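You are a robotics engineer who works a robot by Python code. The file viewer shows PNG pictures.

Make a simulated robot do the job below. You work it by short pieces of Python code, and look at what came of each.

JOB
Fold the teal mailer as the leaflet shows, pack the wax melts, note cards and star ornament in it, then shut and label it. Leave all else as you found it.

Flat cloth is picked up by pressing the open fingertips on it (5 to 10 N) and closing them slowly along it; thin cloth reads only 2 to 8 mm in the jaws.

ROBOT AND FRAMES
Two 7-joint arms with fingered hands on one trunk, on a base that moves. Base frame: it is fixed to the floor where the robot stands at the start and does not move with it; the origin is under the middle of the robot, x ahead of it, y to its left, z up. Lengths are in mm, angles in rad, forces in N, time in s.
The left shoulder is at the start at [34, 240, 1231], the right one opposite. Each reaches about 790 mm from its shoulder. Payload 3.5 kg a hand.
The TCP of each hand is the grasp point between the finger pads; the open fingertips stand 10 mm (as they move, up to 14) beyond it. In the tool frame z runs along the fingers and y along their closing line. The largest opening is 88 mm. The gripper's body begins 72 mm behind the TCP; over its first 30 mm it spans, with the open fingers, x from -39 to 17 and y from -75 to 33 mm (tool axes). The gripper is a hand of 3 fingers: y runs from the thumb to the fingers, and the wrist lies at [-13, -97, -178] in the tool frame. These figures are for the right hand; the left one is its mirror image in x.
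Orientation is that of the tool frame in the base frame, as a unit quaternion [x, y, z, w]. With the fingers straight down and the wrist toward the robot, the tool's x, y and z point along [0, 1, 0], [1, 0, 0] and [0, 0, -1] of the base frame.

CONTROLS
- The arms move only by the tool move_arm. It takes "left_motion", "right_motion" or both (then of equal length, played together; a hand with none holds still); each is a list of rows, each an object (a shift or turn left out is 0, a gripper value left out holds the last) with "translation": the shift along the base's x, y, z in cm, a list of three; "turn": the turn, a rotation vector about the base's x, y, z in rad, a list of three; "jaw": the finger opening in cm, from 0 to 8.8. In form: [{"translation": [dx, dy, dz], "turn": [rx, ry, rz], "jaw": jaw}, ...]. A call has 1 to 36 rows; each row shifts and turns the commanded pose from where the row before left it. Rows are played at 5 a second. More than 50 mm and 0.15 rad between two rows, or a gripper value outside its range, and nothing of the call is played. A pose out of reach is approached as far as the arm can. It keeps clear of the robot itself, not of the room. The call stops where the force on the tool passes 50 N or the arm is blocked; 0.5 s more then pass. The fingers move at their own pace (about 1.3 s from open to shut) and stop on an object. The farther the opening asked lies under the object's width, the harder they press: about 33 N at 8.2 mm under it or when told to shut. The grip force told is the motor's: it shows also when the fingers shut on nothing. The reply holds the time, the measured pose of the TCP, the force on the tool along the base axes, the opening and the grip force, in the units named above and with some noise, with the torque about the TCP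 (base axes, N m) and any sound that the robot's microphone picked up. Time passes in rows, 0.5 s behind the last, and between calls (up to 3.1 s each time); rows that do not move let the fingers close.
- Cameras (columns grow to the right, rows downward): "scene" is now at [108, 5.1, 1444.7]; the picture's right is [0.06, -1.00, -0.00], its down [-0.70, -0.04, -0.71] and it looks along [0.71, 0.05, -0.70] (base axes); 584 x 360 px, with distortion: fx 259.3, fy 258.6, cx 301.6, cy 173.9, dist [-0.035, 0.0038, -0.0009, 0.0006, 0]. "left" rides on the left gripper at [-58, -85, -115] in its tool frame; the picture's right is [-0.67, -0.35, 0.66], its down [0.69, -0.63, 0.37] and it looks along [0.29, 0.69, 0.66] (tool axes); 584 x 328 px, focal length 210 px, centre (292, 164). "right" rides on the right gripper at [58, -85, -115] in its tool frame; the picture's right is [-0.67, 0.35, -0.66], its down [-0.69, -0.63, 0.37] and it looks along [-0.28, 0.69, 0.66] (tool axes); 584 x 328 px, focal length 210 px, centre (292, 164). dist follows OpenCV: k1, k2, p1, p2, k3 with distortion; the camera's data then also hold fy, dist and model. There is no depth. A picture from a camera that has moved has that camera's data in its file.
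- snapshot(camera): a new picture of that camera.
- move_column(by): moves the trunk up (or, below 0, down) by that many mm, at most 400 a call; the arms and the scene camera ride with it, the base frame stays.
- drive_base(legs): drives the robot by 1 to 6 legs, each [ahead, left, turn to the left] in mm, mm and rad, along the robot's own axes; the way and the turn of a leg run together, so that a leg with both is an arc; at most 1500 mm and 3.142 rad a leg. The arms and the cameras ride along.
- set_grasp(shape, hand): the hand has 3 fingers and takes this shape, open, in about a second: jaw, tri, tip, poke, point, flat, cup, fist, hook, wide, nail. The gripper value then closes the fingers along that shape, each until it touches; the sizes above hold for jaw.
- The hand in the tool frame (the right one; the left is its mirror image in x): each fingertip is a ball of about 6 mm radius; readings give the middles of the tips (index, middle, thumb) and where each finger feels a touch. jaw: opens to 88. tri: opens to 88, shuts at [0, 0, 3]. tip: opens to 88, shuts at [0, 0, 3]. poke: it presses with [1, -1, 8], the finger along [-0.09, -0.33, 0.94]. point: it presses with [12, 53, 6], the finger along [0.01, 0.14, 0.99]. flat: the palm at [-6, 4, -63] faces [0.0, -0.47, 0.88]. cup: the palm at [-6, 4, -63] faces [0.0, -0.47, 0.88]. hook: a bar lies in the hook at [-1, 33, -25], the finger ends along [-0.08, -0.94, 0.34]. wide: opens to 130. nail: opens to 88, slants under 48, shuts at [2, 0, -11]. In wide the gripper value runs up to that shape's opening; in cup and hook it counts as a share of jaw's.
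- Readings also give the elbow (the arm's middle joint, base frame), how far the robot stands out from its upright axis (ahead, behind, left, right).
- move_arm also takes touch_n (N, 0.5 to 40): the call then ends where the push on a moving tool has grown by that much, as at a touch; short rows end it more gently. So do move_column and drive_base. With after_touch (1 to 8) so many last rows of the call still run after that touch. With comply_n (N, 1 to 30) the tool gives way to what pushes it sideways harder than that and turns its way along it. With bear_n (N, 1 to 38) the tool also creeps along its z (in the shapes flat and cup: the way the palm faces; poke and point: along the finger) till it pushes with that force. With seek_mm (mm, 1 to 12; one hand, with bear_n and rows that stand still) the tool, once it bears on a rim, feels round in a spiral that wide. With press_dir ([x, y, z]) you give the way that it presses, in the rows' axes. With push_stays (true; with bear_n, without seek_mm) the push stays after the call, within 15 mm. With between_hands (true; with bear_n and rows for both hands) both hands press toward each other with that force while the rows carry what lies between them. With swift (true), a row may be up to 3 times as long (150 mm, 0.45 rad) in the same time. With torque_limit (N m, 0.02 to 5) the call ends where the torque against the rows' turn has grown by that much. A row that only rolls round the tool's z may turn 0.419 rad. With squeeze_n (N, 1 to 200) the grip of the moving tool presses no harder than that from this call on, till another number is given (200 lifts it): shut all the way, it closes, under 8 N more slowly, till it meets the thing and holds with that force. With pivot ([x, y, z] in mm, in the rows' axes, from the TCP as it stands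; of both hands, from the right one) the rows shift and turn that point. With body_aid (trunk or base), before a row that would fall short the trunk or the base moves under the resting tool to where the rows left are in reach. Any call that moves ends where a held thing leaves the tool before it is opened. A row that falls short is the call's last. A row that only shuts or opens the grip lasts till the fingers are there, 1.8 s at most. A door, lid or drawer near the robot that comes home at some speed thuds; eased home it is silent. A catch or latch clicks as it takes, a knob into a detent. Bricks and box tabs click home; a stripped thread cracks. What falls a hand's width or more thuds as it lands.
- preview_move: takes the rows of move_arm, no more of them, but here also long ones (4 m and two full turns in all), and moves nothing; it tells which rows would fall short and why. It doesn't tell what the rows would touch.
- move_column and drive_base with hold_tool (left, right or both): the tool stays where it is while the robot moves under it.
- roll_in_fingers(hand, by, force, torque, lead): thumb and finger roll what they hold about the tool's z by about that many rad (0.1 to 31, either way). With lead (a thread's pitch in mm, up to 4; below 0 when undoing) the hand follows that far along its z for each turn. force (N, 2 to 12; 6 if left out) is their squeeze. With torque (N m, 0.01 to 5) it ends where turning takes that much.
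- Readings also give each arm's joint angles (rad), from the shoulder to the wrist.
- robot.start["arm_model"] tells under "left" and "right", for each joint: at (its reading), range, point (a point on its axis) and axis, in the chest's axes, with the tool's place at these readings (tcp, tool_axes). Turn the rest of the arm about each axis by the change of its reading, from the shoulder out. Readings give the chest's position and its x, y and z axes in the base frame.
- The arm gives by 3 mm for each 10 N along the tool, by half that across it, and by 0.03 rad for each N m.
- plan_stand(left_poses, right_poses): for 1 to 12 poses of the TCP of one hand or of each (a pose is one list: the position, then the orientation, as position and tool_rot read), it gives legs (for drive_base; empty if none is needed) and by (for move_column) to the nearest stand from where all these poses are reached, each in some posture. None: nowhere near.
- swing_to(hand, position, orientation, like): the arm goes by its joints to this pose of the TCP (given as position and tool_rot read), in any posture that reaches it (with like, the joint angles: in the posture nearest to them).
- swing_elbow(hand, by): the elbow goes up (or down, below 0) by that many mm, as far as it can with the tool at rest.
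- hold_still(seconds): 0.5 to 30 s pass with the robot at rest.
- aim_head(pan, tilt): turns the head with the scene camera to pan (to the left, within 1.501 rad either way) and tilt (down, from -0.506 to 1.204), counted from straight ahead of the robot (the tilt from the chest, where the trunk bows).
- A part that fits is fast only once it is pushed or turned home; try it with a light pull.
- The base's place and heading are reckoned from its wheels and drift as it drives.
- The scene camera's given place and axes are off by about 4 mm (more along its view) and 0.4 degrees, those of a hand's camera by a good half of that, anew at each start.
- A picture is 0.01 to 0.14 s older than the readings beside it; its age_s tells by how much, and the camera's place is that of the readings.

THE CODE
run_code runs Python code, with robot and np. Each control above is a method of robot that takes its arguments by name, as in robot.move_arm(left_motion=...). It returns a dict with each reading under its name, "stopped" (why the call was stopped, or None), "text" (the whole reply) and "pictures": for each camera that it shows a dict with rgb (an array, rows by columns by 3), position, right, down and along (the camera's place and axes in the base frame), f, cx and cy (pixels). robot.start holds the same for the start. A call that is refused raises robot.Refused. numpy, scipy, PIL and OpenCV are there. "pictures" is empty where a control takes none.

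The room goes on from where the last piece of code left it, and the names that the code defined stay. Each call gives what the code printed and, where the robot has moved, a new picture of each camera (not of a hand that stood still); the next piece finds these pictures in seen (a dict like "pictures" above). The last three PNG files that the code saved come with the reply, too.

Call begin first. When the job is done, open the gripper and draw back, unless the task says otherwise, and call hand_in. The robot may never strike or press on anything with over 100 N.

Request:
begin()

```text
The code runs in /workdir/runs/start0.
t: 0.0
left_position: [448.8, 131.5, 937.6]
left_tool_rot: [0.707, 0.707, -0.001, -0.001]
left_wrist_force: [-0.6, 0.2, 0.0]
left_moment: [0.0, -0.03, -0.01]
left_finger_gap: 87.8
left_gripper_force: 0.1
left_shape: jaw
left_fingertips: [[-5.2, 49.1, 2.2], [9.0, 50.3, 2.5], [0.4, -50.3, 1.3]]
left_joint angles: [0.298, -0.098, -0.169, 2.072, 0.489, -2.061, 0.866]
left_elbow: [122.9, 198.9, 944.4]
right_position: [397.5, -217.5, 955.6]
right_tool_rot: [0.707, 0.707, -0.001, 0.0]
right_wrist_force: [-0.3, 0.1, -0.3]
right_moment: [-0.03, 0.04, 0.01]
right_finger_gap: 87.5
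right_gripper_force: 0.0
right_shape: jaw
right_fingertips: [[5.0, 48.9, 1.8], [-9.4, 50.1, 2.9], [0.1, -49.9, 0.6]]
right_joint angles: [0.18, 0.002, 0.014, 2.332, 0.791, -2.258, 0.841]
right_elbow: [94.7, -240.8, 935.1]
trunk travel left (down, up): [-307.0, 147.0]
robot x, y, heading: [-1.6, -0.7, -0.004]
stands out: [512.0, 230.0, 303.0, 296.0]
chest position: [-10.5, -0.1, 1231.3]
chest axes: [[0.9982, 0.0, -0.0605], [0.0, 1.0, 0.0003], [0.0605, -0.0003, 0.9982]]
head pan, tilt: [0.065, 0.714]
at 0 s; pictures: scene, right, left
```

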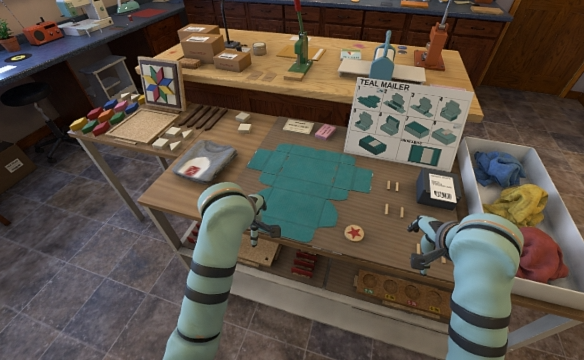

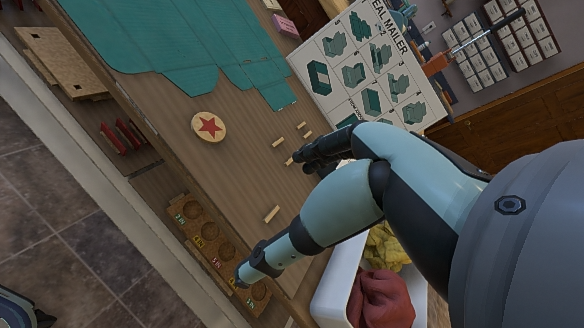

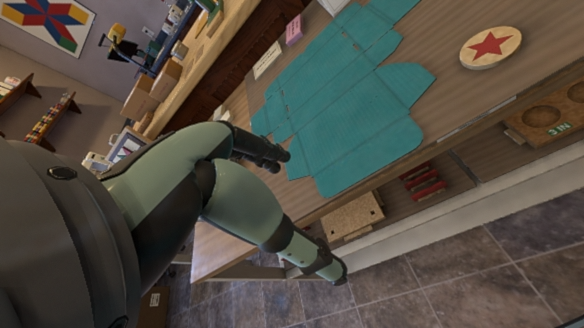

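```python
import numpy as np, cv2
from PIL import Image
print(robot.start.keys())
p=robot.start['pictures']
for k,v in p.items():
    print(k,{a:(b if a!='rgb' else b.shape) for a,b in v.items()})
print(robot.start['arm_model'])
def save(img,name,box=None,s=3):
    if box is not None:
        x0,y0,x1,y1=box; img=img[y0:y1,x0:x1]
    im=cv2.resize(img,None,fx=s,fy=s,interpolation=cv2.INTER_CUBIC)
    Image.fromarray(im).save(name)
save(p['scene']['rgb'],'a.png',(130,60,490,290),4)
save(p['scene']['rgb'],'b.png',(335,65,485,185),8)
```

```text
dict_keys(['stopped', 'text', 't', 'left_position', 'left_tool_rot', 'left_wrist_force', 'left_moment', 'left_finger_gap', 'left_gripper_force', 'left_shape', 'left_fingertips', 'left_joint angles', 'left_elbow', 'right_position', 'right_tool_rot', 'right_wrist_force', 'right_moment', 'right_finger_gap', 'right_gripper_force', 'right_shape', 'right_fingertips', 'right_joint angles', 'right_elbow', 'trunk travel left (down, up)', 'robot x, y, heading', 'stands out', 'chest position', 'chest axes', 'head pan, tilt', 'pictures', 'arm_model'])
scene {'position': array([ 108. ,    5.1, 1444.7]), 'right': array([ 0.0643, -0.9979, -0.0042]), 'down': array([-0.6979, -0.042 , -0.715 ]), 'along': array([ 0.7133,  0.0489, -0.6991]), 'f': 259.3, 'cx': 301.6, 'cy': 173.9, 'fy': 258.6, 'dist': array([-0.035 ,  0.0038, -0.0009,  0.0006,  0.    ]), 'model': 'radial', 'age_s': 0.041, 'rgb': (360, 584, 3)}
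right {'position': array([ 312.1, -160.1, 1070.6]), 'right': array([ 0.3501, -0.6698,  0.6547]), 'down': array([-0.6297, -0.6858, -0.3649]), 'along': array([ 0.6934, -0.2846, -0.662 ]), 'f': 210.3, 'cx': 292.0, 'cy': 164.0, 'age_s': 0.026, 'rgb': (328, 584, 3)}
left {'position': array([ 361.5,   73.8, 1052.2]), 'right': array([-0.3489, -0.6704, -0.6548]), 'down': array([-0.6307,  0.6848, -0.3652]), 'along': array([ 0.6932,  0.2856, -0.6618]), 'f': 210.3, 'cx': 292.0, 'cy': 164.0, 'age_s': 0.035, 'rgb': (328, 584, 3)}
{'left': {'at': [0.29793, -0.09844, -0.16965, 2.07153, 0.48956, -2.06088, 0.86533], 'range': [[-1.15192, 2.96706], [-0.40143, 2.56563], [-2.56563, 2.56563], [0.03491, 2.51327], [-2.86234, 2.86234], [-2.86234, 2.86234], [-3.00197, 3.00197]], 'point': [[38.0, 173.3, 1.1], [43.9, 240.5, 1.9], [68.4, 230.5, -84.5], [152.4, 199.9, -277.5], [234.2, 178.2, -232.3], [366.1, 145.4, -93.4], [401.8, 145.4, -135.2]], 'axis': [[0.0004, -0.9554, -0.2953], [0.9555, -0.0867, 0.2819], [-0.272, 0.1106, 0.9559], [-0.2738, -0.9612, 0.0333], [-0.6787, 0.1685, -0.7148], [-0.8262, -0.5614, -0.0476], [-0.6494, 0.0002, 0.7604]], 'slides': [False, False, False, False, False, False, False], 'tcp': [473.6, 132.7, -265.0], 'tool_axes': [[0.0, 1.0, -0.0003], [0.9981, 0.0, 0.061], [0.061, -0.0003, -0.9981]]}, 'right': {'at': [0.17942, 0.0014, 0.01344, 2.33246, 0.79098, -2.25933, 0.84107], 'range': [[-1.15192, 2.96706], [-0.40143, 2.56563], [-2.56563, 2.56563], [0.03491, 2.51327], [-2.86234, 2.86234], [-2.86234, 2.86234], [-3.00197, 3.00197]], 'point': [[38.0, -172.7, 1.2], [41.6, -240.0, 1.5], [57.1, -239.7, -87.5], [121.8, -238.0, -290.2], [199.3, -234.7, -233.8], [314.7, -229.6, -77.4], [350.4, -229.6, -119.2]], 'axis': [[-0.0005, -0.9553, 0.2958], [-0.9837, -0.0528, -0.172], [0.1721, 0.0028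, -0.9851], [0.0392, -0.9992, 0.004], [0.5935, 0.0265, 0.8044], [0.8157, -0.5772, 0.039], [0.6494, -0.0002, -0.7605]], 'slides': [False, False, False, False, False, False, False], 'tcp': [422.3, -216.9, -249.0], 'tool_axes': [[0.0, 1.0, -0.0003], [0.9981, 0.0001, 0.061], [0.061, -0.0003, -0.9981]]}}
at 0 s; pictures: a.png, b.png
```

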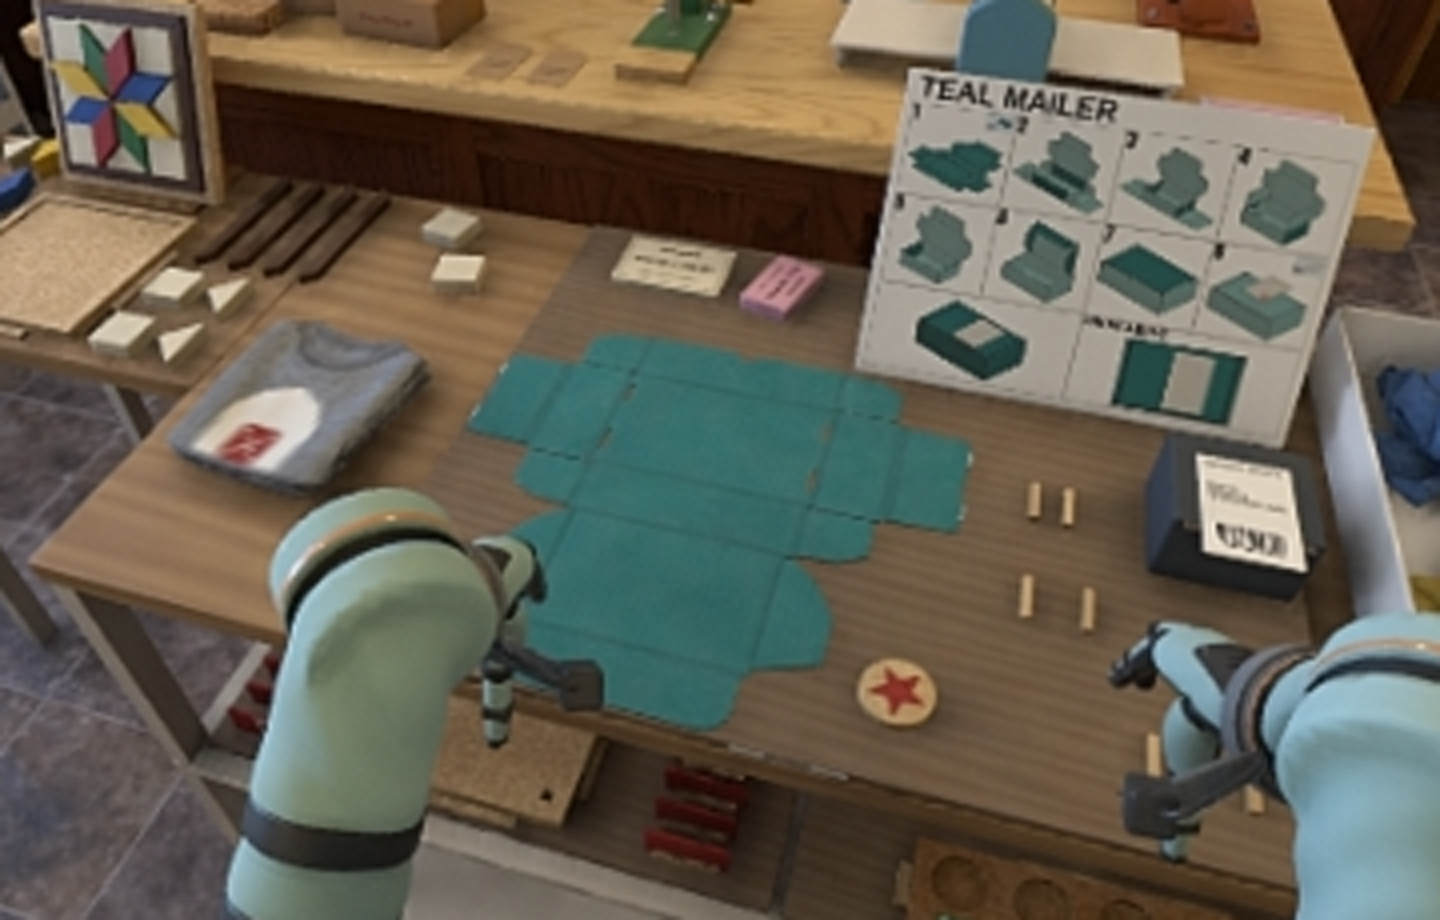

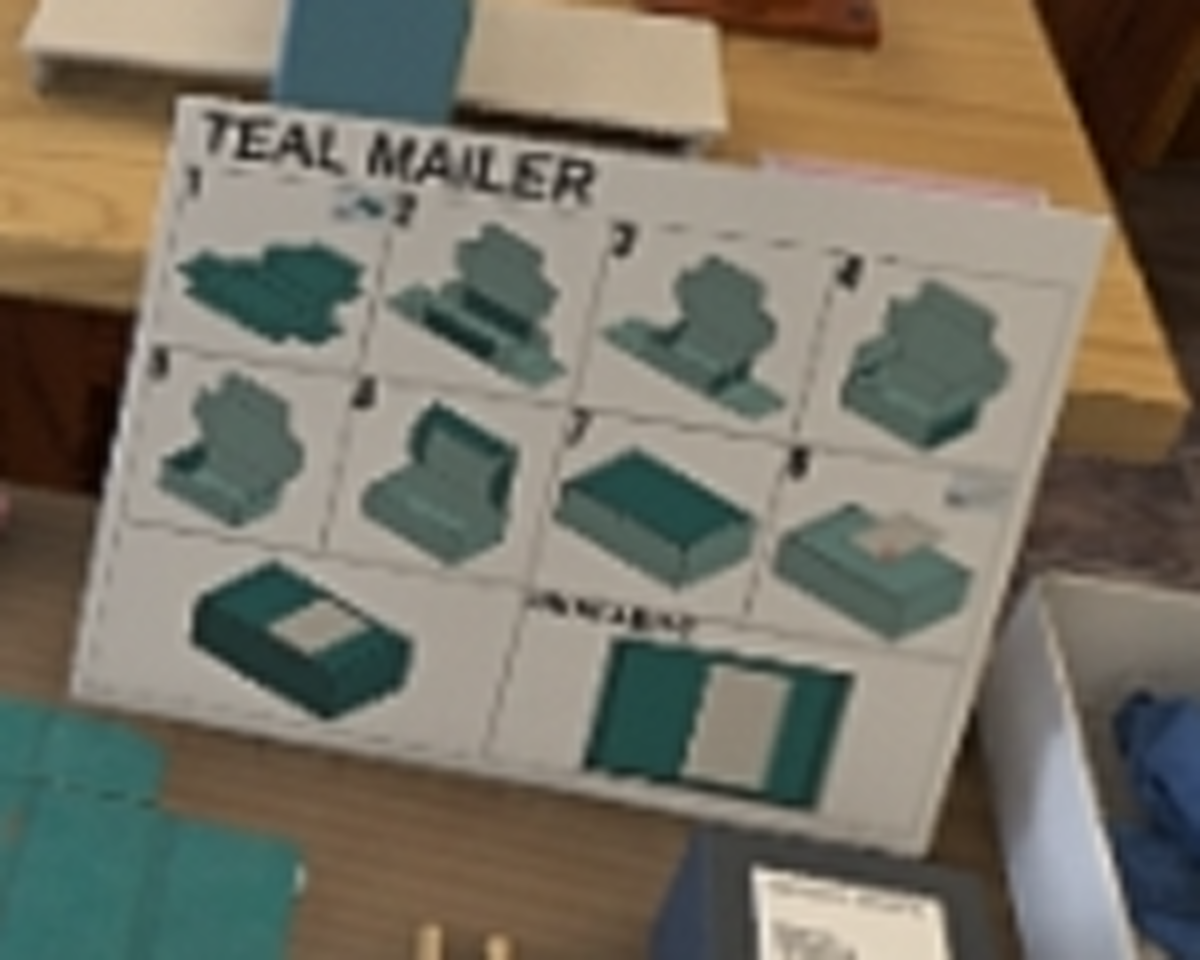

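```python
from scipy.spatial.transform import Rotation as Rot
np.set_printoptions(precision=3,suppress=True,linewidth=160)
def KD(c):
    K=np.array([[c['f'],0,c['cx']],[0,c.get('fy',c['f']),c['cy']],[0,0,1.]])
    D=np.array(c.get('dist',np.zeros(5)),float)
    return K,D
def Rc(c):
    M=np.array([c['right'],c['down'],c['along']],float).T
    u,_,vt=np.linalg.svd(M); return u@vt
def ray(c,u,v):
    K,D=KD(c)
    x=cv2.undistortPoints(np.array([[[u,v]]],float),K,D)[0,0]
    d=Rc(c)@np.array([x[0],x[1],1.]); return np.array(c['position'],float),d/np.linalg.norm(d)
def onz(c,u,v,z):
    o,d=ray(c,u,v); return o+d*(z-o[2])/d[2]
def proj(c,P):
    K,D=KD(c); P=np.atleast_2d(np.array(P,float))
    q=(P-np.array(c['position']))@Rc(c)
    x=q[:,0]/q[:,2]; y=q[:,1]/q[:,2]; r2=x*x+y*y
    k=1+D[0]*r2+D[1]*r2*r2+D[4]*r2**3
    xd=x*k+2*D[2]*x*y+D[3]*(r2+2*x*x); yd=y*k+D[2]*(r2+2*y*y)+2*D[3]*x*y
    out=np.stack([K[0,0]*xd+K[0,2],K[1,1]*yd+K[1,2]],1)
    out[q[:,2]<=1]=-1e4
    return out
def tri(obs):
    A=np.zeros((3,3));b=np.zeros(3);rs=[]
    for c,u,v in obs:
        o,d=ray(c,u,v);M=np.eye(3)-np.outer(d,d);A+=M;b+=M@o;rs.append((o,M))
    P=np.linalg.solve(A,b)
    return P,[float(np.linalg.norm(M@(P-o))) for o,M in rs]
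S0,R0,L0=p['scene'],p['right'],p['left']
print('star',tri([(S0,354.2,232.6),(R0,208.3,125.3),(L0,490,46.5)]))
print('leaflet bl',tri([(S0,344.3,151.8),(R0,285.5,57)]))
```

```text
star (array([ 554.066, -122.323,  763.812]), [2.1201732992940823, 1.7529274323410067, 0.5199368317384628])
leaflet bl (array([ 939.648, -110.473,  763.142]), [4.517599862778458, 4.517599862778373])
at 0 s; pictures: none, as the robot has not moved
```

```python
def ortho(c,z,xr,yr,res=1.0,grid=50,name=None):
    xs=np.arange(xr[1],xr[0],-res); ys=np.arange(yr[1],yr[0],-res)
    X,Y=np.meshgrid(xs,ys,indexing='ij')
    P=np.stack([X.ravel(),Y.ravel(),np.full(X.size,z)],1)
    uv=proj(c,P).astype(np.float32)
    im=cv2.remap(c['rgb'],uv[:,0].reshape(X.shape),uv[:,1].reshape(X.shape),cv2.INTER_CUBIC)
    im=np.ascontiguousarray(im)
    if grid:
        ov=im.copy()
        for x in np.arange(np.ceil(xr[0]/grid)*grid,xr[1],grid):
            r=int(round((xr[1]-x)/res)); cv2.line(ov,(0,r),(im.shape[1],r),(255,255,0),1); cv2.putText(im,str(int(x)),(2,r-2),0,0.4,(255,255,255),1);cv2.putText(ov,str(int(x)),(2,r-2),0,0.4,(255,255,255),1)
        for y in np.arange(np.ceil(yr[0]/grid)*grid,yr[1],grid):
            cc=int(round((yr[1]-y)/res)); cv2.line(ov,(cc,0),(cc,im.shape[0]),(255,255,0),1); cv2.putText(im,str(int(y)),(cc+2,12),0,0.4,(255,255,255),1);cv2.putText(ov,str(int(y)),(cc+2,12),0,0.4,(255,255,255),1)
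        im=cv2.addWeighted(im,0.75,ov,0.25,0)
    if name: Image.fromarray(im).save(name)
    return im
ortho(S0,757,(380,1200),(-600,600),0.9,name='a.png');
```

```text
at 0 s; pictures: a.png
```

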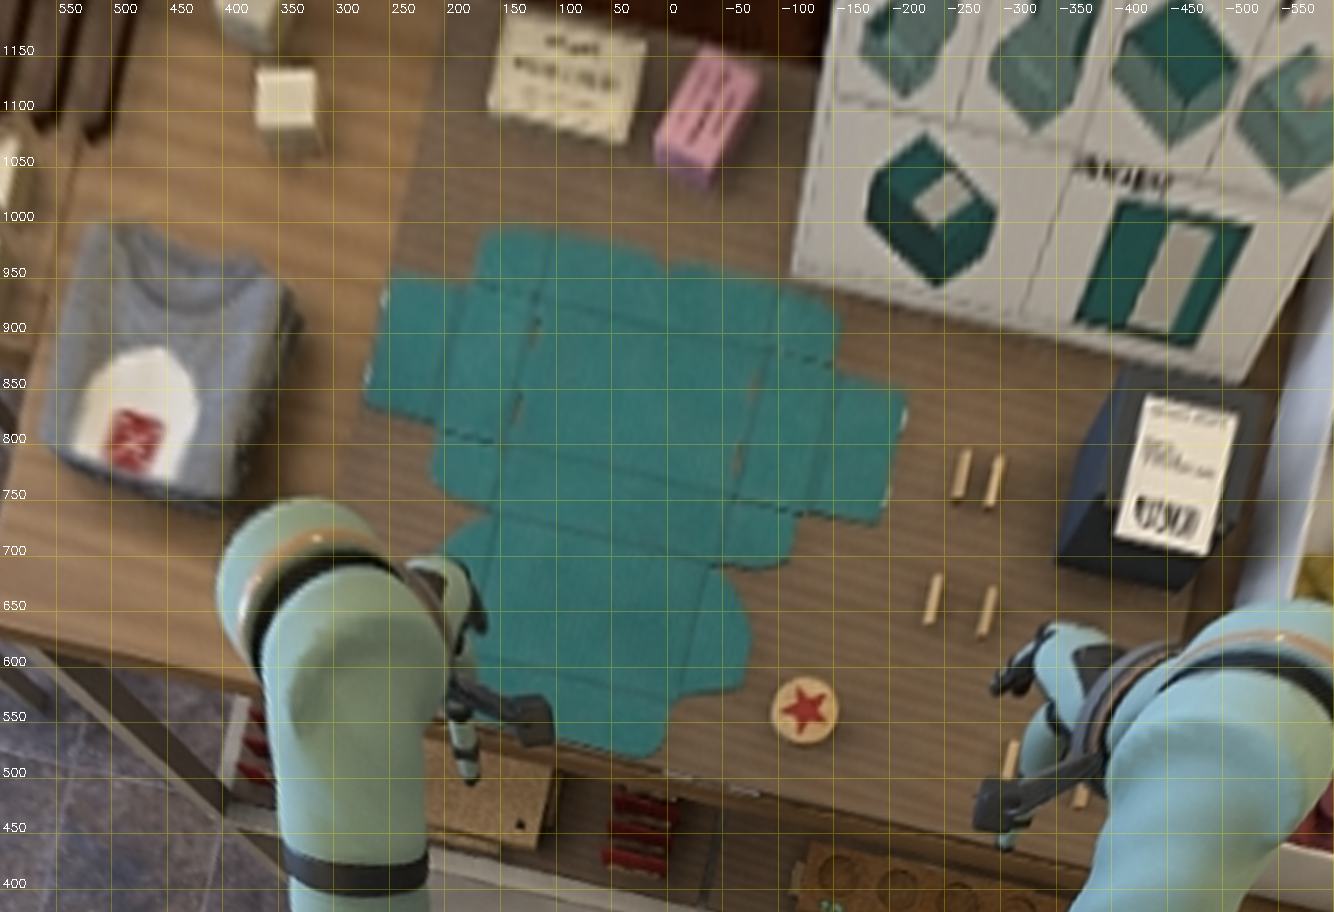

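```python
ST={'r':robot.start}
def upd(r,show=True,hands=('left','right')):
    ST['r']=r
    if show:
        s=f"t={r.get('t')} stopped={r.get('stopped')}"
        for h in hands:
            if h+'_position' in r:
                s+=f"\n {h}: p={np.array(r[h+'_position'])} F={np.array(r[h+'_wrist_force'])} gap={r[h+'_finger_gap']} gf={r[h+'_gripper_force']}"
        print(s)
    return r
r=upd(robot.drive_base(legs=[[110,120,0],[0,0,-0.19]]))
print(r['text'])
```

```text
t=2.5 stopped=None
 left: p=[573.8 163.6 937.1] F=[0.3 0.8 0.3] gap=87.8 gf=0.2
 right: p=[ 458.8 -169.6  956.7] F=[0.3 0.2 0. ] gap=87.6 gf=0.1
t: 2.5
left_position: [573.8, 163.6, 937.1]
left_tool_rot: [0.771, 0.637, -0.001, 0.0]
left_wrist_force: [0.3, 0.8, 0.3]
left_moment: [0.03, 0.03, -0.01]
left_finger_gap: 87.8
left_gripper_force: 0.2
left_shape: jaw
left_fingertips: [[-5.2, 49.1, 2.2], [9.0, 50.3, 2.5], [0.4, -50.3, 1.3]]
left_joint angles: [0.298, -0.099, -0.169, 2.07, 0.49, -2.061, 0.866]
left_elbow: [268.4, 291.5, 944.9]
right_position: [458.8, -169.6, 956.7]
right_tool_rot: [0.77, 0.638, 0.0, -0.002]
right_wrist_force: [0.3, 0.2, 0.0]
right_moment: [0.0, 0.05, 0.01]
right_finger_gap: 87.6
right_gripper_force: 0.1
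right_shape: jaw
right_fingertips: [[5.0, 48.9, 1.8], [-9.4, 50.1, 2.9], [0.1, -49.9, 0.6]]
right_joint angles: [0.18, 0.0, 0.014, 2.332, 0.792, -2.262, 0.841]
right_elbow: [157.0, -130.4, 934.4]
trunk travel left (down, up): [-307.0, 147.0]
robot x, y, heading: [106.3, 115.0, -0.187]
stands out: [512.0, 261.0, 303.0, 296.0]
chest position: [98.6, 121.3, 1231.5]
chest axes: [[0.9806, -0.1862, -0.0608], [0.1866, 0.9824, 0.0001], [0.0597, -0.0114, 0.9982]]
head pan, tilt: [0.065, 0.714]
at 3 s; pictures: scene, right, left
```

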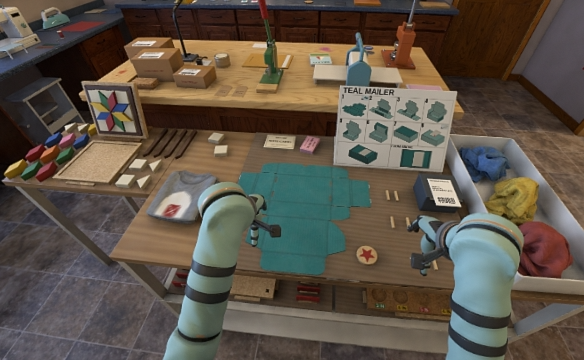

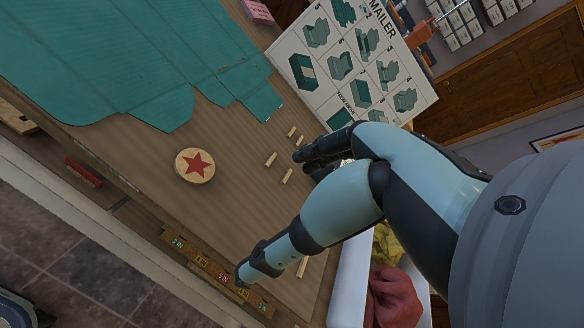

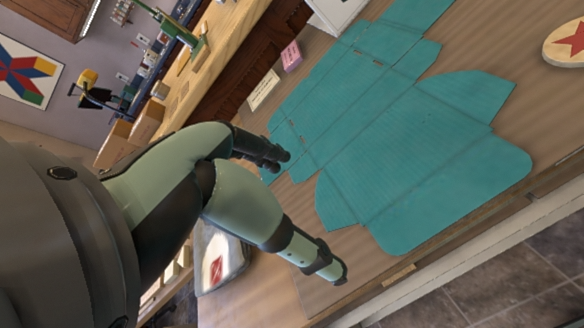

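```python
S1,R1,L1=seen['scene'],seen['right'],seen['left']
a=np.array(ST['r']['right_position'])
r=upd(robot.move_arm(right_motion=[{'translation':[2.5,0,1]}]*4))
print(np.array(r['right_position'])-a)
print('TL',tri([(S0,357.3,77.2),(S1,340,85.5)]))
print('TR',tri([(S0,473.4,92),(S1,457.5,90.5),(R1,438.5,99.5)]))
print('BL',tri([(S0,344.3,151.8),(S1,333.5,165.5),(R1,264,53)]))
print('BR',tri([(S0,451,171),(S1,443,171.5)]))
save(R1['rgb'],'a.png',(250,0,450,170),6)
```

```text
t=4.5 stopped=None
 left: p=[573.4 163.6 937.4] F=[ 0.6  1.  -0.6] gap=87.8 gf=0.0
 right: p=[ 557.9 -168.1  998.6] F=[0.4 0.  0. ] gap=87.6 gf=0.0
[99.1  1.5 41.9]
TL (array([1096.73 , -145.55 , 1013.757]), [0.03748687871001469, 0.03748687871016048])
TR (array([1009.573, -556.534, 1012.051]), [1.6265310518186638, 2.5667645076604146, 0.9861778270155621])
BL (array([ 945.919, -110.901,  757.879]), [4.964423423914754, 1.6871193751764448, 3.3928030599725107])
BR (array([ 851.779, -516.139,  763.817]), [0.5423812935502687, 0.5423812935504113])
at 5 s; pictures: scene, right, a.png
```

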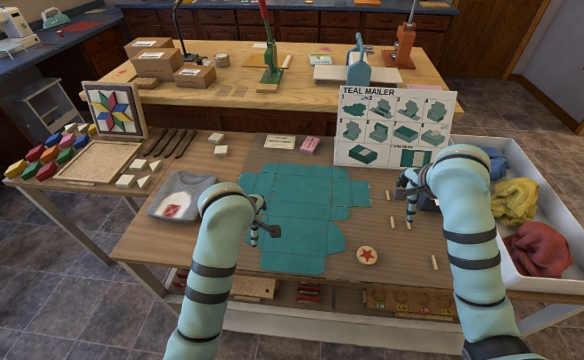

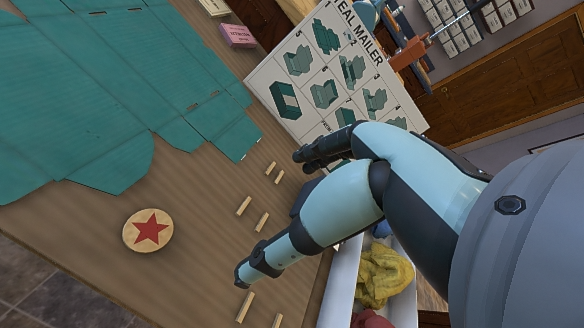

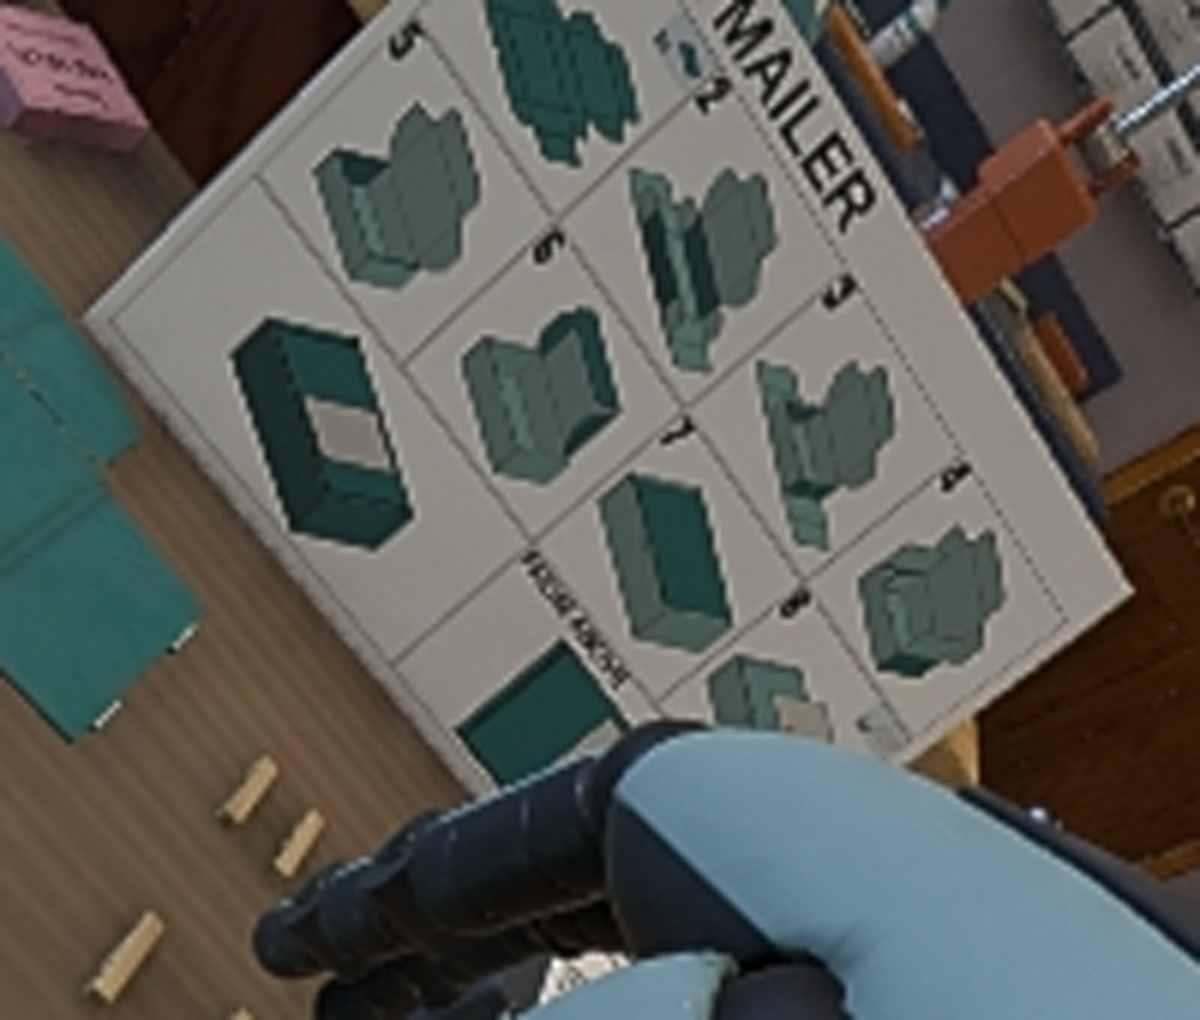

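```python
PSI=-0.195
def Rz(a): return Rot.from_rotvec([0,0,a]).as_matrix()
def Rx(a): return Rot.from_rotvec([a,0,0]).as_matrix()
def Ry(a): return Rot.from_rotvec([0,a,0]).as_matrix()
DOWN=np.array([[0,1,0],[1,0,0],[0,0,-1.]]).T
def pose(h,r=None):
    r=r or ST['r']
    return np.array(r[h+'_position'],float),Rot.from_quat(r[h+'_tool_rot']).as_matrix()
def mkrows(p0,R0,wps,step=30,astep=0.12,n_each=None):
    rows=[]
    for i,w in enumerate(wps):
        p1=np.array(w[0],float) if w[0] is not None else p0
        R1=w[1] if len(w)>1 and w[1] is not None else R0
        jaw=w[2] if len(w)>2 else None
        rv=Rot.from_matrix(R1@R0.T).as_rotvec()
        n=n_each[i] if n_each else max(1,int(np.ceil(np.linalg.norm(p1-p0)/step)),int(np.ceil(np.linalg.norm(rv)/astep)))
        for k in range(n):
            row={'translation':list((p1-p0)/n/10),'turn':list(rv/n)}
            if jaw is not None: row['jaw']=jaw/10
            rows.append(row)
        p0,R0=p1,R1
    return rows
r=upd(robot.aim_head(pan=0,tilt=1.2))
s=robot.snapshot(camera='scene')['pictures']['scene']
ortho(s,100,(-100,800),(-400,600),1.0,name='a.png');
print(r['stands out'])
```

```text
t=5.8 stopped=None
 left: p=[573.5 163.5 937.3] F=[0.  0.4 0.1] gap=87.8 gf=0.0
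 right: p=[ 557.9 -168.2  998.6] F=[-0.2  0.3  0.3] gap=87.6 gf=0.1
[559.0, 261.0, 303.0, 344.0]
at 6 s; pictures: scene, a.png
```

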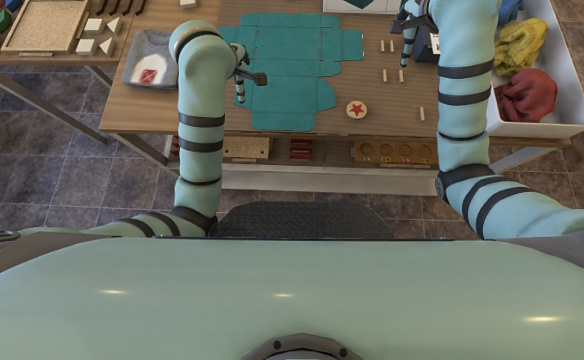

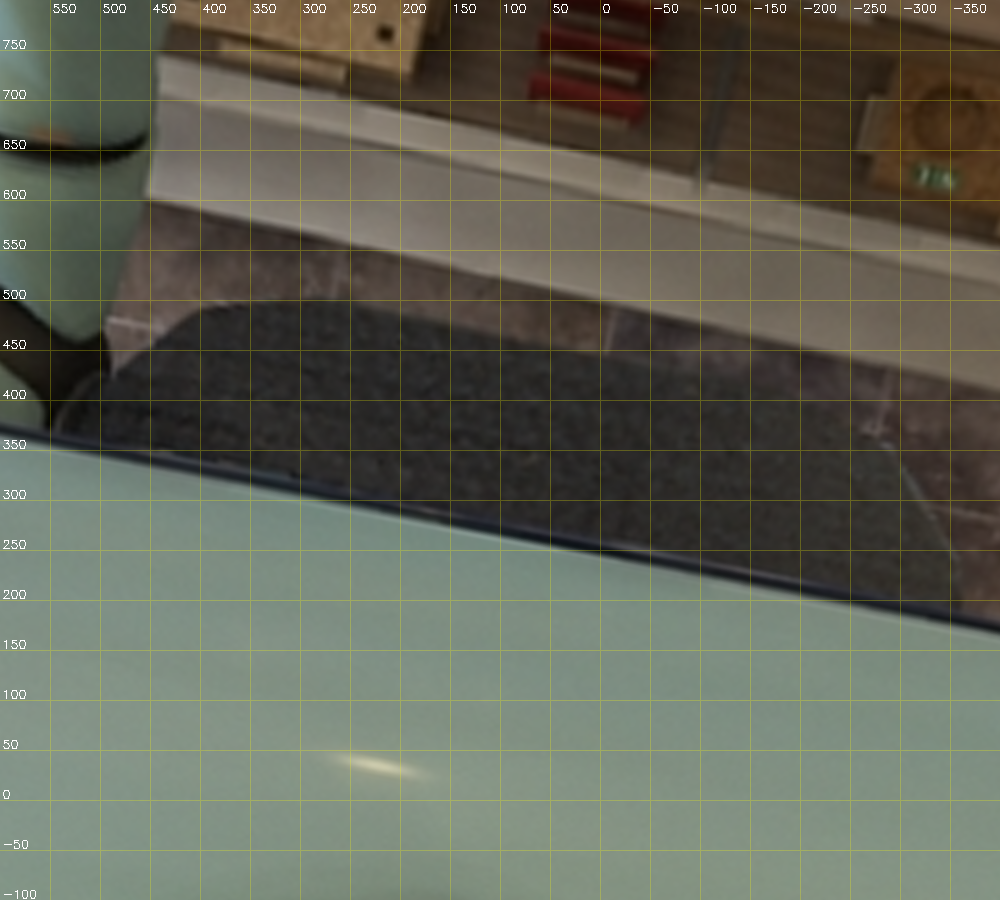

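```python
def q(R): return list(Rot.from_matrix(R).as_quat())
def TR(yaw=0,pitch=0,roll=0):
    # tool pose: straight down, then pitch>0 tilts the fingers forward, yaw to the left (table frame)
    return Rz(PSI+yaw)@Ry(-pitch)@Rx(roll)@DOWN
for P in ([1090,-40,770],[1120,90,765],[960,20,760],[850,30,760]):
  for pit in (0,0.5):
    r=robot.plan_stand(right_poses=[P+q(TR(0,pit))])
    print(P,pit,r['text'])
```

```text
[1090, -40, 770] 0 legs: [[150.0, -75.0, 0.0], [0.0, 0.0, 1.571]]
by: -200.0
[1090, -40, 770] 0.5 legs: [[75.0, 75.0, 0.0], [0.0, 0.0, 0.524]]
by: -300.0
[1120, 90, 765] 0 legs: [[150.0, 0.0, 0.0], [0.0, 0.0, 1.571]]
by: -200.0
[1120, 90, 765] 0.5 legs: [[75.0, 75.0, 0.0], [0.0, 0.0, 1.047]]
by: -300.0
[960, 20, 760] 0 legs: [[150.0, 150.0, 0.0]]
by: -300.0
[960, 20, 760] 0.5 legs: [[150.0, 0.0, 0.0]]
by: -300.0
[850, 30, 760] 0 legs: [[75.0, 75.0, 0.0]]
by: -300.0
[850, 30, 760] 0.5 legs: [[75.0, 75.0, 0.0]]
by: -200.0
at 6 s; pictures: scene
```

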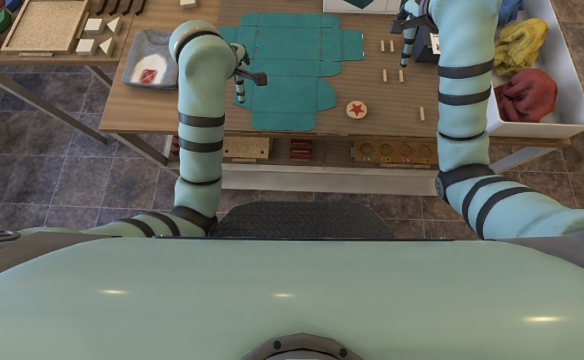

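```python
S2=s
def go(h,wps,step=30,astep=0.12,show=True,extra=0,**kw):
    p0,R0=pose(h)
    if not isinstance(wps,list): wps=[wps]
    rows=mkrows(p0,R0,wps,step,astep)+[{}]*extra
    for i in range(0,len(rows),36):
        r=robot.move_arm(**{h+'_motion':rows[i:i+36]},**kw)
        upd(r,False)
        if r['stopped']: break
    return upd(r,show,(h,))
def go2(wl,wr,step=30,astep=0.12,show=True,extra=0,**kw):
    if not isinstance(wl,list): wl=[wl]
    if not isinstance(wr,list): wr=[wr]
    ns=[]
    pl,Rl=pose('left');pr,Rr=pose('right')
    for a,b in zip(wl,wr):
        ns.append(max(len(mkrows(pl,Rl,[a],step,astep)),len(mkrows(pr,Rr,[b],step,astep))))
        if a[0] is not None: pl=np.array(a[0],float)
        if len(a)>1 and a[1] is not None: Rl=a[1]
        if b[0] is not None: pr=np.array(b[0],float)
        if len(b)>1 and b[1] is not None: Rr=b[1]
    rl=mkrows(*pose('left'),wl,n_each=ns)+[{}]*extra; rr=mkrows(*pose('right'),wr,n_each=ns)+[{}]*extra
    for i in range(0,len(rl),36):
        r=robot.move_arm(left_motion=rl[i:i+36],right_motion=rr[i:i+36],**kw)
        upd(r,False)
        if r['stopped']: break
    return upd(r,show)
go2(([600,330,1080],TR()),([500,-260,1080],TR()))
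r=upd(robot.move_column(by=-120))
print(r['text'])
S3=robot.snapshot(camera='scene')['pictures']['scene']
print(S3['position'],S2['position'])
save(np.vstack([S2['rgb'][120:260,150:450],S3['rgb'][120:260,150:450]]),'a.png',None,4)
```

```text
t=8.4 stopped=None
 left: p=[ 598.1  330.1 1080.7] F=[-0.5 -0.4 -0.2] gap=87.8 gf=0.1
 right: p=[ 500.4 -260.7 1079.4] F=[ 0.5 -0.2 -0.1] gap=87.6 gf=0.0
t=10.4 stopped=None
 left: p=[598.3 331.8 962.1] F=[0.4 0.5 0.7] gap=87.8 gf=0.0
 right: p=[ 499.6 -260.3  960.9] F=[ 0.2 -0.1  0.9] gap=87.6 gf=0.1
t: 10.4
left_position: [598.3, 331.8, 962.1]
left_tool_rot: [0.772, 0.635, 0.0, -0.002]
left_wrist_force: [0.4, 0.5, 0.7]
left_moment: [0.02, 0.03, 0.0]
left_finger_gap: 87.8
left_gripper_force: 0.0
left_shape: jaw
left_fingertips: [[-5.2, 49.1, 2.2], [9.0, 50.3, 2.5], [0.4, -50.3, 1.3]]
left_joint angles: [0.621, 1.611, -0.274, 2.361, 1.595, -1.496, 1.461]
left_elbow: [357.2, 609.0, 1123.3]
right_position: [499.6, -260.3, 960.9]
right_tool_rot: [0.773, 0.634, 0.0, 0.003]
right_wrist_force: [0.2, -0.1, 0.9]
right_moment: [-0.02, 0.04, -0.01]
right_finger_gap: 87.6
right_gripper_force: 0.1
right_shape: jaw
right_fingertips: [[5.0, 48.9, 1.8], [-9.4, 50.1, 2.9], [0.1, -49.9, 0.6]]
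right_joint angles: [0.667, 1.515, -0.288, 2.323, 1.59, -1.606, 1.487]
right_elbow: [181.1, -433.9, 1098.5]
trunk travel left (down, up): [-187.0, 267.0]
robot x, y, heading: [106.4, 115.0, -0.185]
stands out: [519.0, 261.0, 597.0, 594.0]
chest position: [136.3, 112.9, 1107.5]
chest axes: [[0.9646, -0.1829, -0.1901], [0.1863, 0.9825, -0.0001], [0.1867, -0.0353, 0.9818]]
head pan, tilt: [0.0, 1.197]
[ 245.6   92.7 1274.5] [ 185.1  103.6 1411.5]
at 10 s; pictures: scene, right, left, a.png
```

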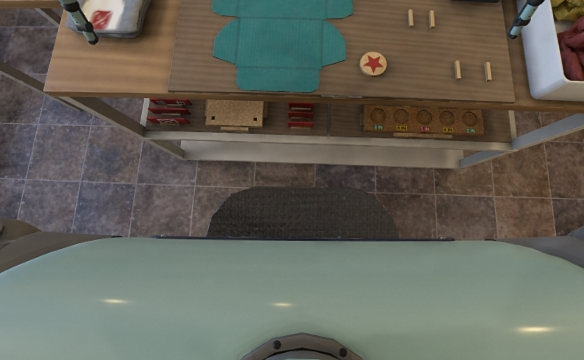

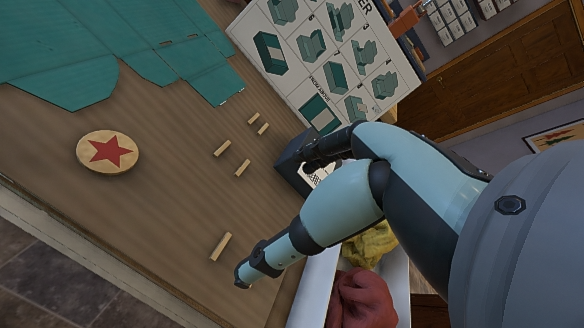

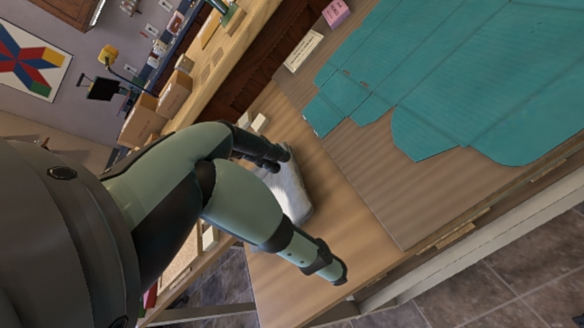

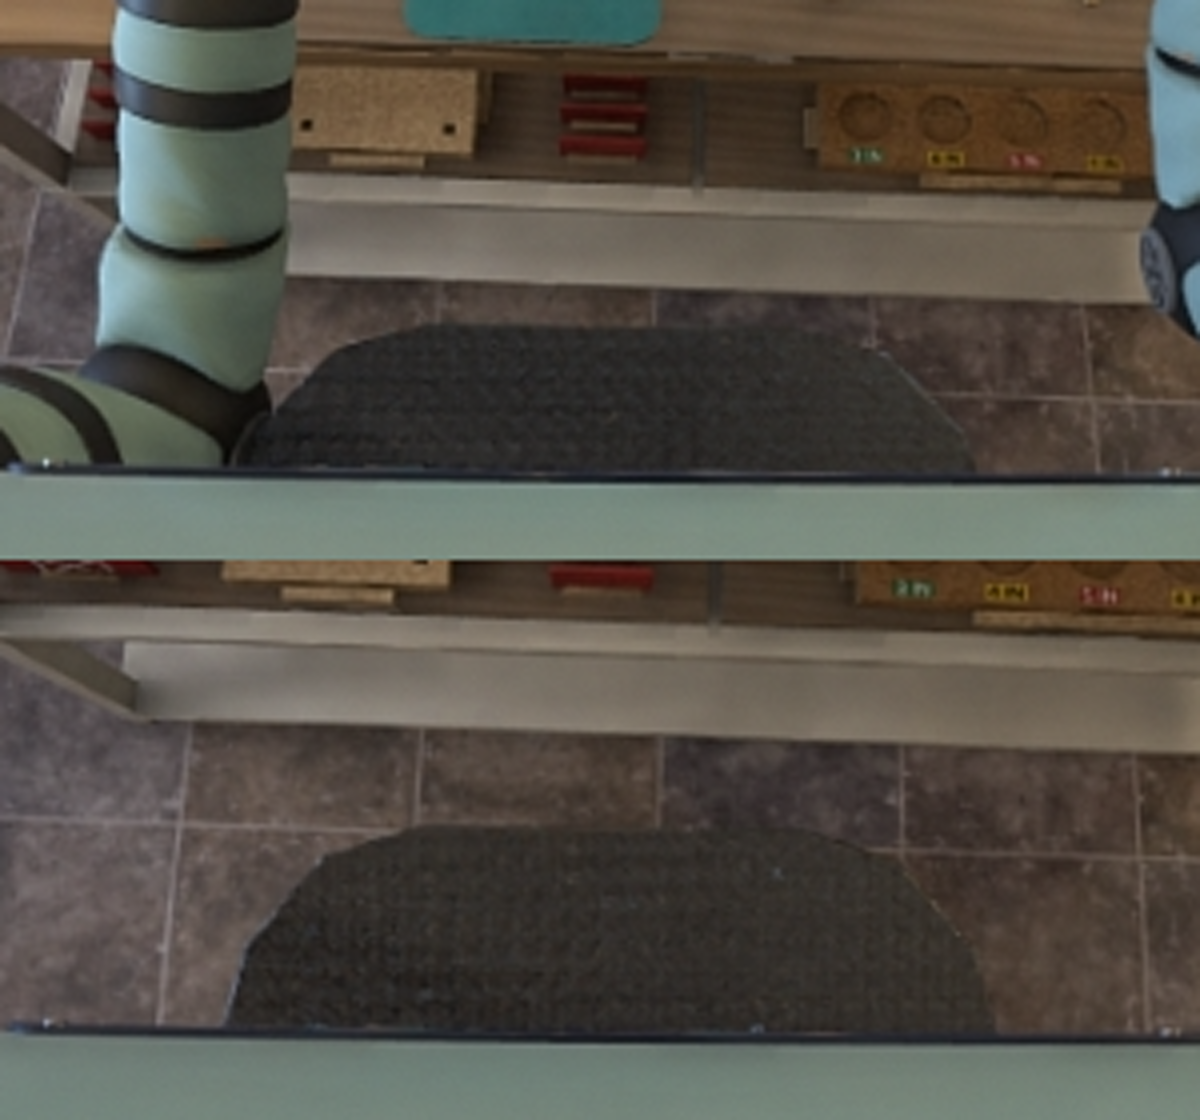

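```python
def toT(P): return Rz(-PSI)@np.array(P,float)
def fromT(P): return Rz(PSI)@np.array(P,float)
rb=toT([106.4,115,0]); print(rb)
for nm,a,b in [('robot front',(303,201.5),(303,186.7)),('robot L corner',(233,207.5),(231,194.5)),('rail low',(313.5,191.8),(315,164)),('shelf front',(324.5,173.5),(328.5,142.5)),('star',(356,110),(373.5,63.5))]:
    P,e=tri([(S2,*a),(S3,*b)]); print(nm,toT(P)-rb,e)
print('table edge',toT(onz(S3,303,97,755))-rb)
```

```text
[ 82.1   133.437   0.   ]
robot front [198.758   2.531 840.078] [0.5420149398096522, 0.5420149398096517]
robot L corner [190.478 153.666 794.101] [16.219070481282486, 16.21907048128262]
rail low [394.328 -53.087 143.619] [0.034699607600108276, 0.0346996076000683]
shelf front [ 466.987 -104.343  226.203] [2.5004605731152445, 2.500460573115252]
star [ 469.587 -143.911  783.55 ] [0.310036542197235, 0.3100365421971201]
table edge [405.781   3.915 755.   ]
at 10 s; pictures: none, as the robot has not moved
```

```python
def handcam(h,P,R):
    c0=R0 if h=='right' else L0
    Ph,Rh=pose(h,robot.start)
    Rrel=Rh.T@Rc(c0); prel=Rh.T@(np.array(c0['position'])-Ph)
    M=R@Rrel
    return dict(position=np.array(P)+R@prel,right=M[:,0],down=M[:,1],along=M[:,2],f=210.3,cx=292.,cy=164.)
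LF=np.array([[1097,-146,1014],[1010,-557,1012],[852,-516,760],[946,-111,758.]])
nL=np.cross(LF[1]-LF[0],LF[3]-LF[0]);nL/=np.linalg.norm(nL); nL*=-np.sign(nL[0]); print(nL)
def prev(h,wps):
    if not isinstance(wps,list): wps=[wps]
    rows=mkrows(*pose(h),wps,step=1e4,astep=10)
    return robot.preview_move(**{h+'_motion':rows})['text']
for P,R in [([830,-330,960],TR(-0.2,0.3)),([850,-330,930],TR(0,0.3)),([820,-420,930],TR(0,0.3))]:
    c=handcam('right',P,R); print(c['position'],(c['position']-LF[0])@nL,(np.array(P)-LF[0])@nL); print(proj(c,LF).round().tolist()); print(prev('right',(P,R)))
```

```text
[-0.837  0.175  0.518]
[ 745.222 -232.642 1044.54 ] 295.2661851991198 163.4779329767647
[[161.0, -122.0], [379.0, 148.0], [274.0, 281.0], [-63.0, 114.0]]
every row is in reach
right fingertips at the last pose, as now bent (base frame): [[876.0, -344.0, 971.0], [872.0, -358.0, 970.0], [787.0, -312.0, 943.0]]
[ 747.57  -251.426 1014.54 ] 274.48214743041416 131.19381478142995
[[228.0, -90.0], [420.0, 174.0], [290.0, 317.0], [1.0, 96.0]]
every row is in reach
right fingertips at the last pose, as now bent (base frame): [[898.0, -335.0, 941.0], [897.0, -349.0, 940.0], [804.0, -321.0, 913.0]]
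[ 717.57  -341.426 1014.54 ] 283.8779401678024 140.58960751881816
[[162.0, -179.0], [387.0, 129.0], [245.0, 275.0], [-94.0, 11.0]]
right hand would fall short: row 1 (row 1: the arm is stretched; short by 4.0 mm and 0.0 rad; the last pose is in reach with the trunk moved by -150.0 mm; with body_aid the robot looks for a place from which the rows are in reach)
right fingertips at the last pose, as now bent (base frame): [[868.0, -425.0, 941.0], [867.0, -439.0, 940.0], [774.0, -411.0, 913.0]]
at 10 s; pictures: scene
```

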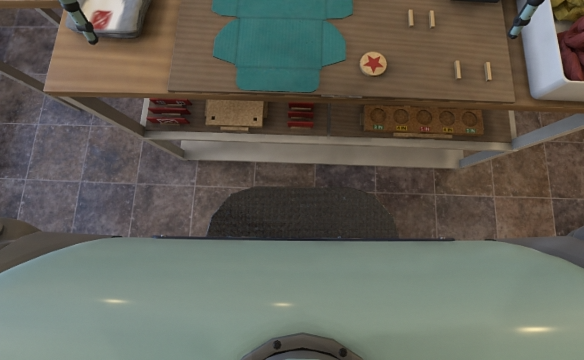

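```python
def planeview(c,O,U,V,w,h,res=0.5,name=None):
    us=np.arange(0,w,res);vs=np.arange(0,h,res)
    A,B=np.meshgrid(us,vs)
    P=np.array(O)+A.reshape(-1,1)*U+B.reshape(-1,1)*V
    uv=proj(c,P).astype(np.float32)
    im=cv2.remap(c['rgb'],uv[:,0].reshape(A.shape),uv[:,1].reshape(A.shape),cv2.INTER_CUBIC)
    if name: Image.fromarray(im).save(name)
    return im
U=(LF[1]-LF[0]);U/=np.linalg.norm(U);V=np.cross(U,nL);V*=-np.sign(V[2])
robot.aim_head(pan=0,tilt=0.75)
r=go('right',([840,-330,965],TR(0.0,0.5)))
c=robot.snapshot(camera='right')['pictures']['right']; LC=[c]
planeview(c,LF[0]-10*U-10*V,U,V,440,320,0.33,'a.png');
```

```text
t=15.4 stopped=None
 right: p=[ 841.3 -329.1  962.7] F=[-0.3  0.4  0.9] gap=87.6 gf=0.0
at 15 s; pictures: scene, right, a.png
```

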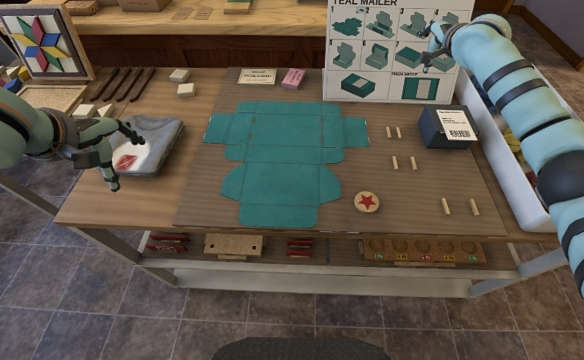

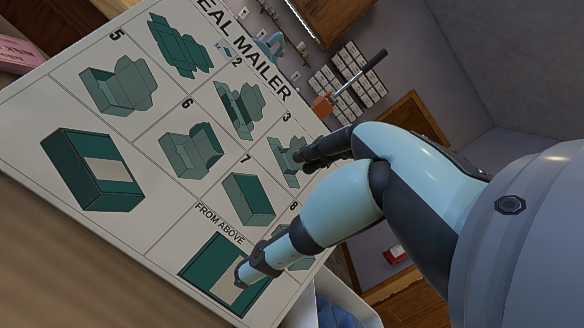

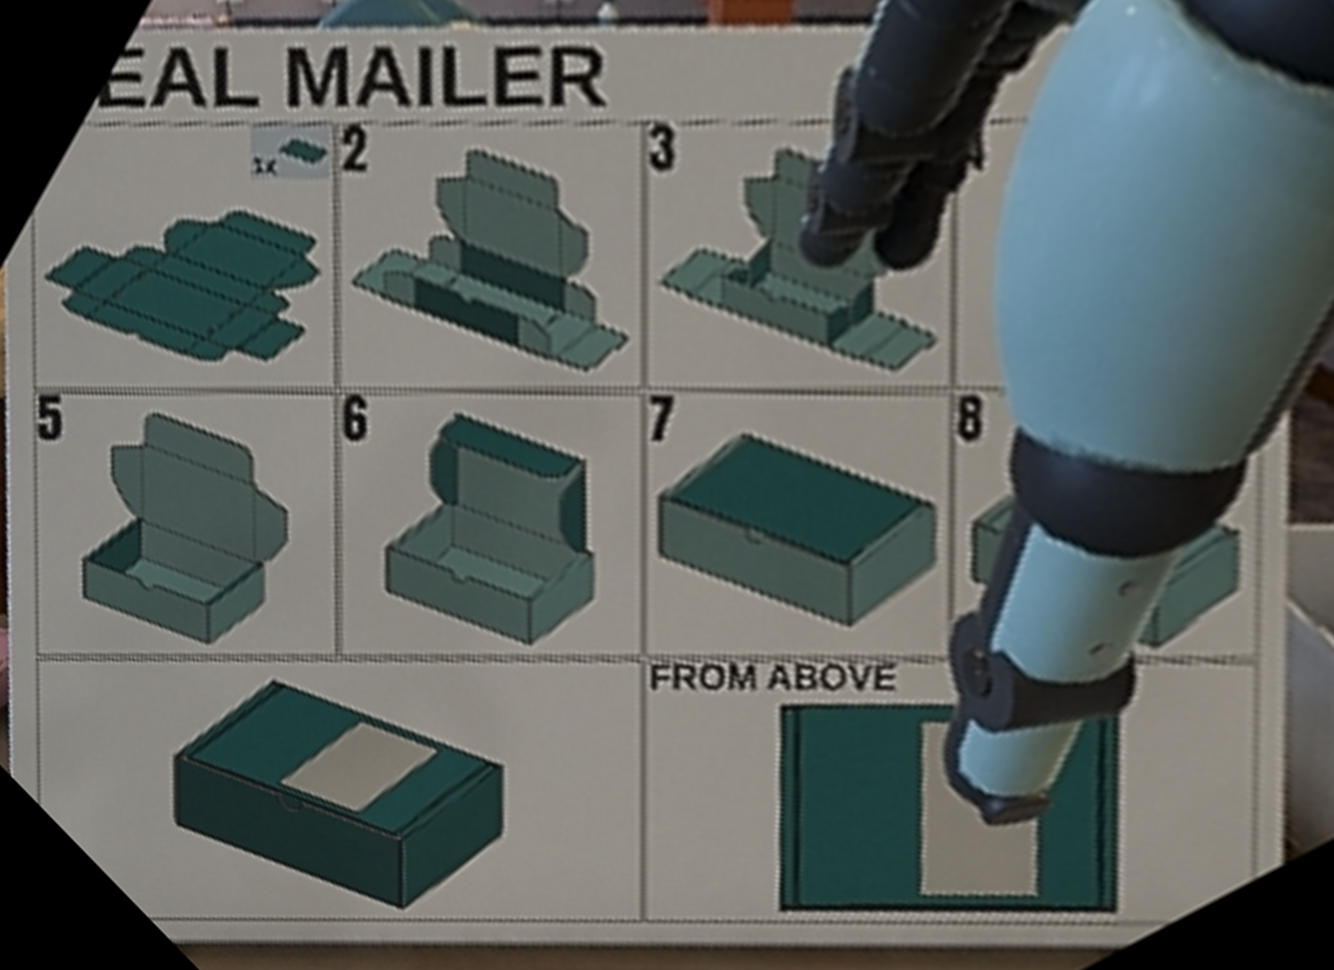

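```python
P,R=[755,-420,935],TR(-0.45,0.05)
c=handcam('right',P,R); print(c['position'],(c['position']-LF[0])@nL); print(proj(c,LF).round().tolist()); print(prev('right',(P,R)))
```

```text
[ 716.532 -319.432 1045.54 ] 304.6435019521497
[[-416.0, -1087.0], [366.0, 18.0], [252.0, 180.0], [-295.0, -37.0]]
every row is in reach
right fingertips at the last pose, as now bent (base frame): [[797.0, -447.0, 935.0], [789.0, -459.0, 935.0], [715.0, -391.0, 931.0]]
at 15 s; pictures: scene
```

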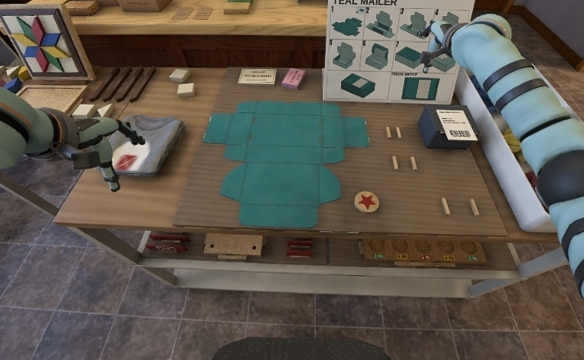

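```python
r=go('right',([800,-440,960],TR(-0.45,0.35)))
c=robot.snapshot(camera='right')['pictures']['right']; LC.append(c)
planeview(c,LF[0]+130*U-10*V,U,V,300,320,0.28,'a.png');
```

```text
t=17.1 stopped=None
 right: p=[ 801.5 -442.2  960.5] F=[-1.1  0.5 -0.2] gap=87.6 gf=0.1
at 17 s; pictures: scene, right, a.png
```

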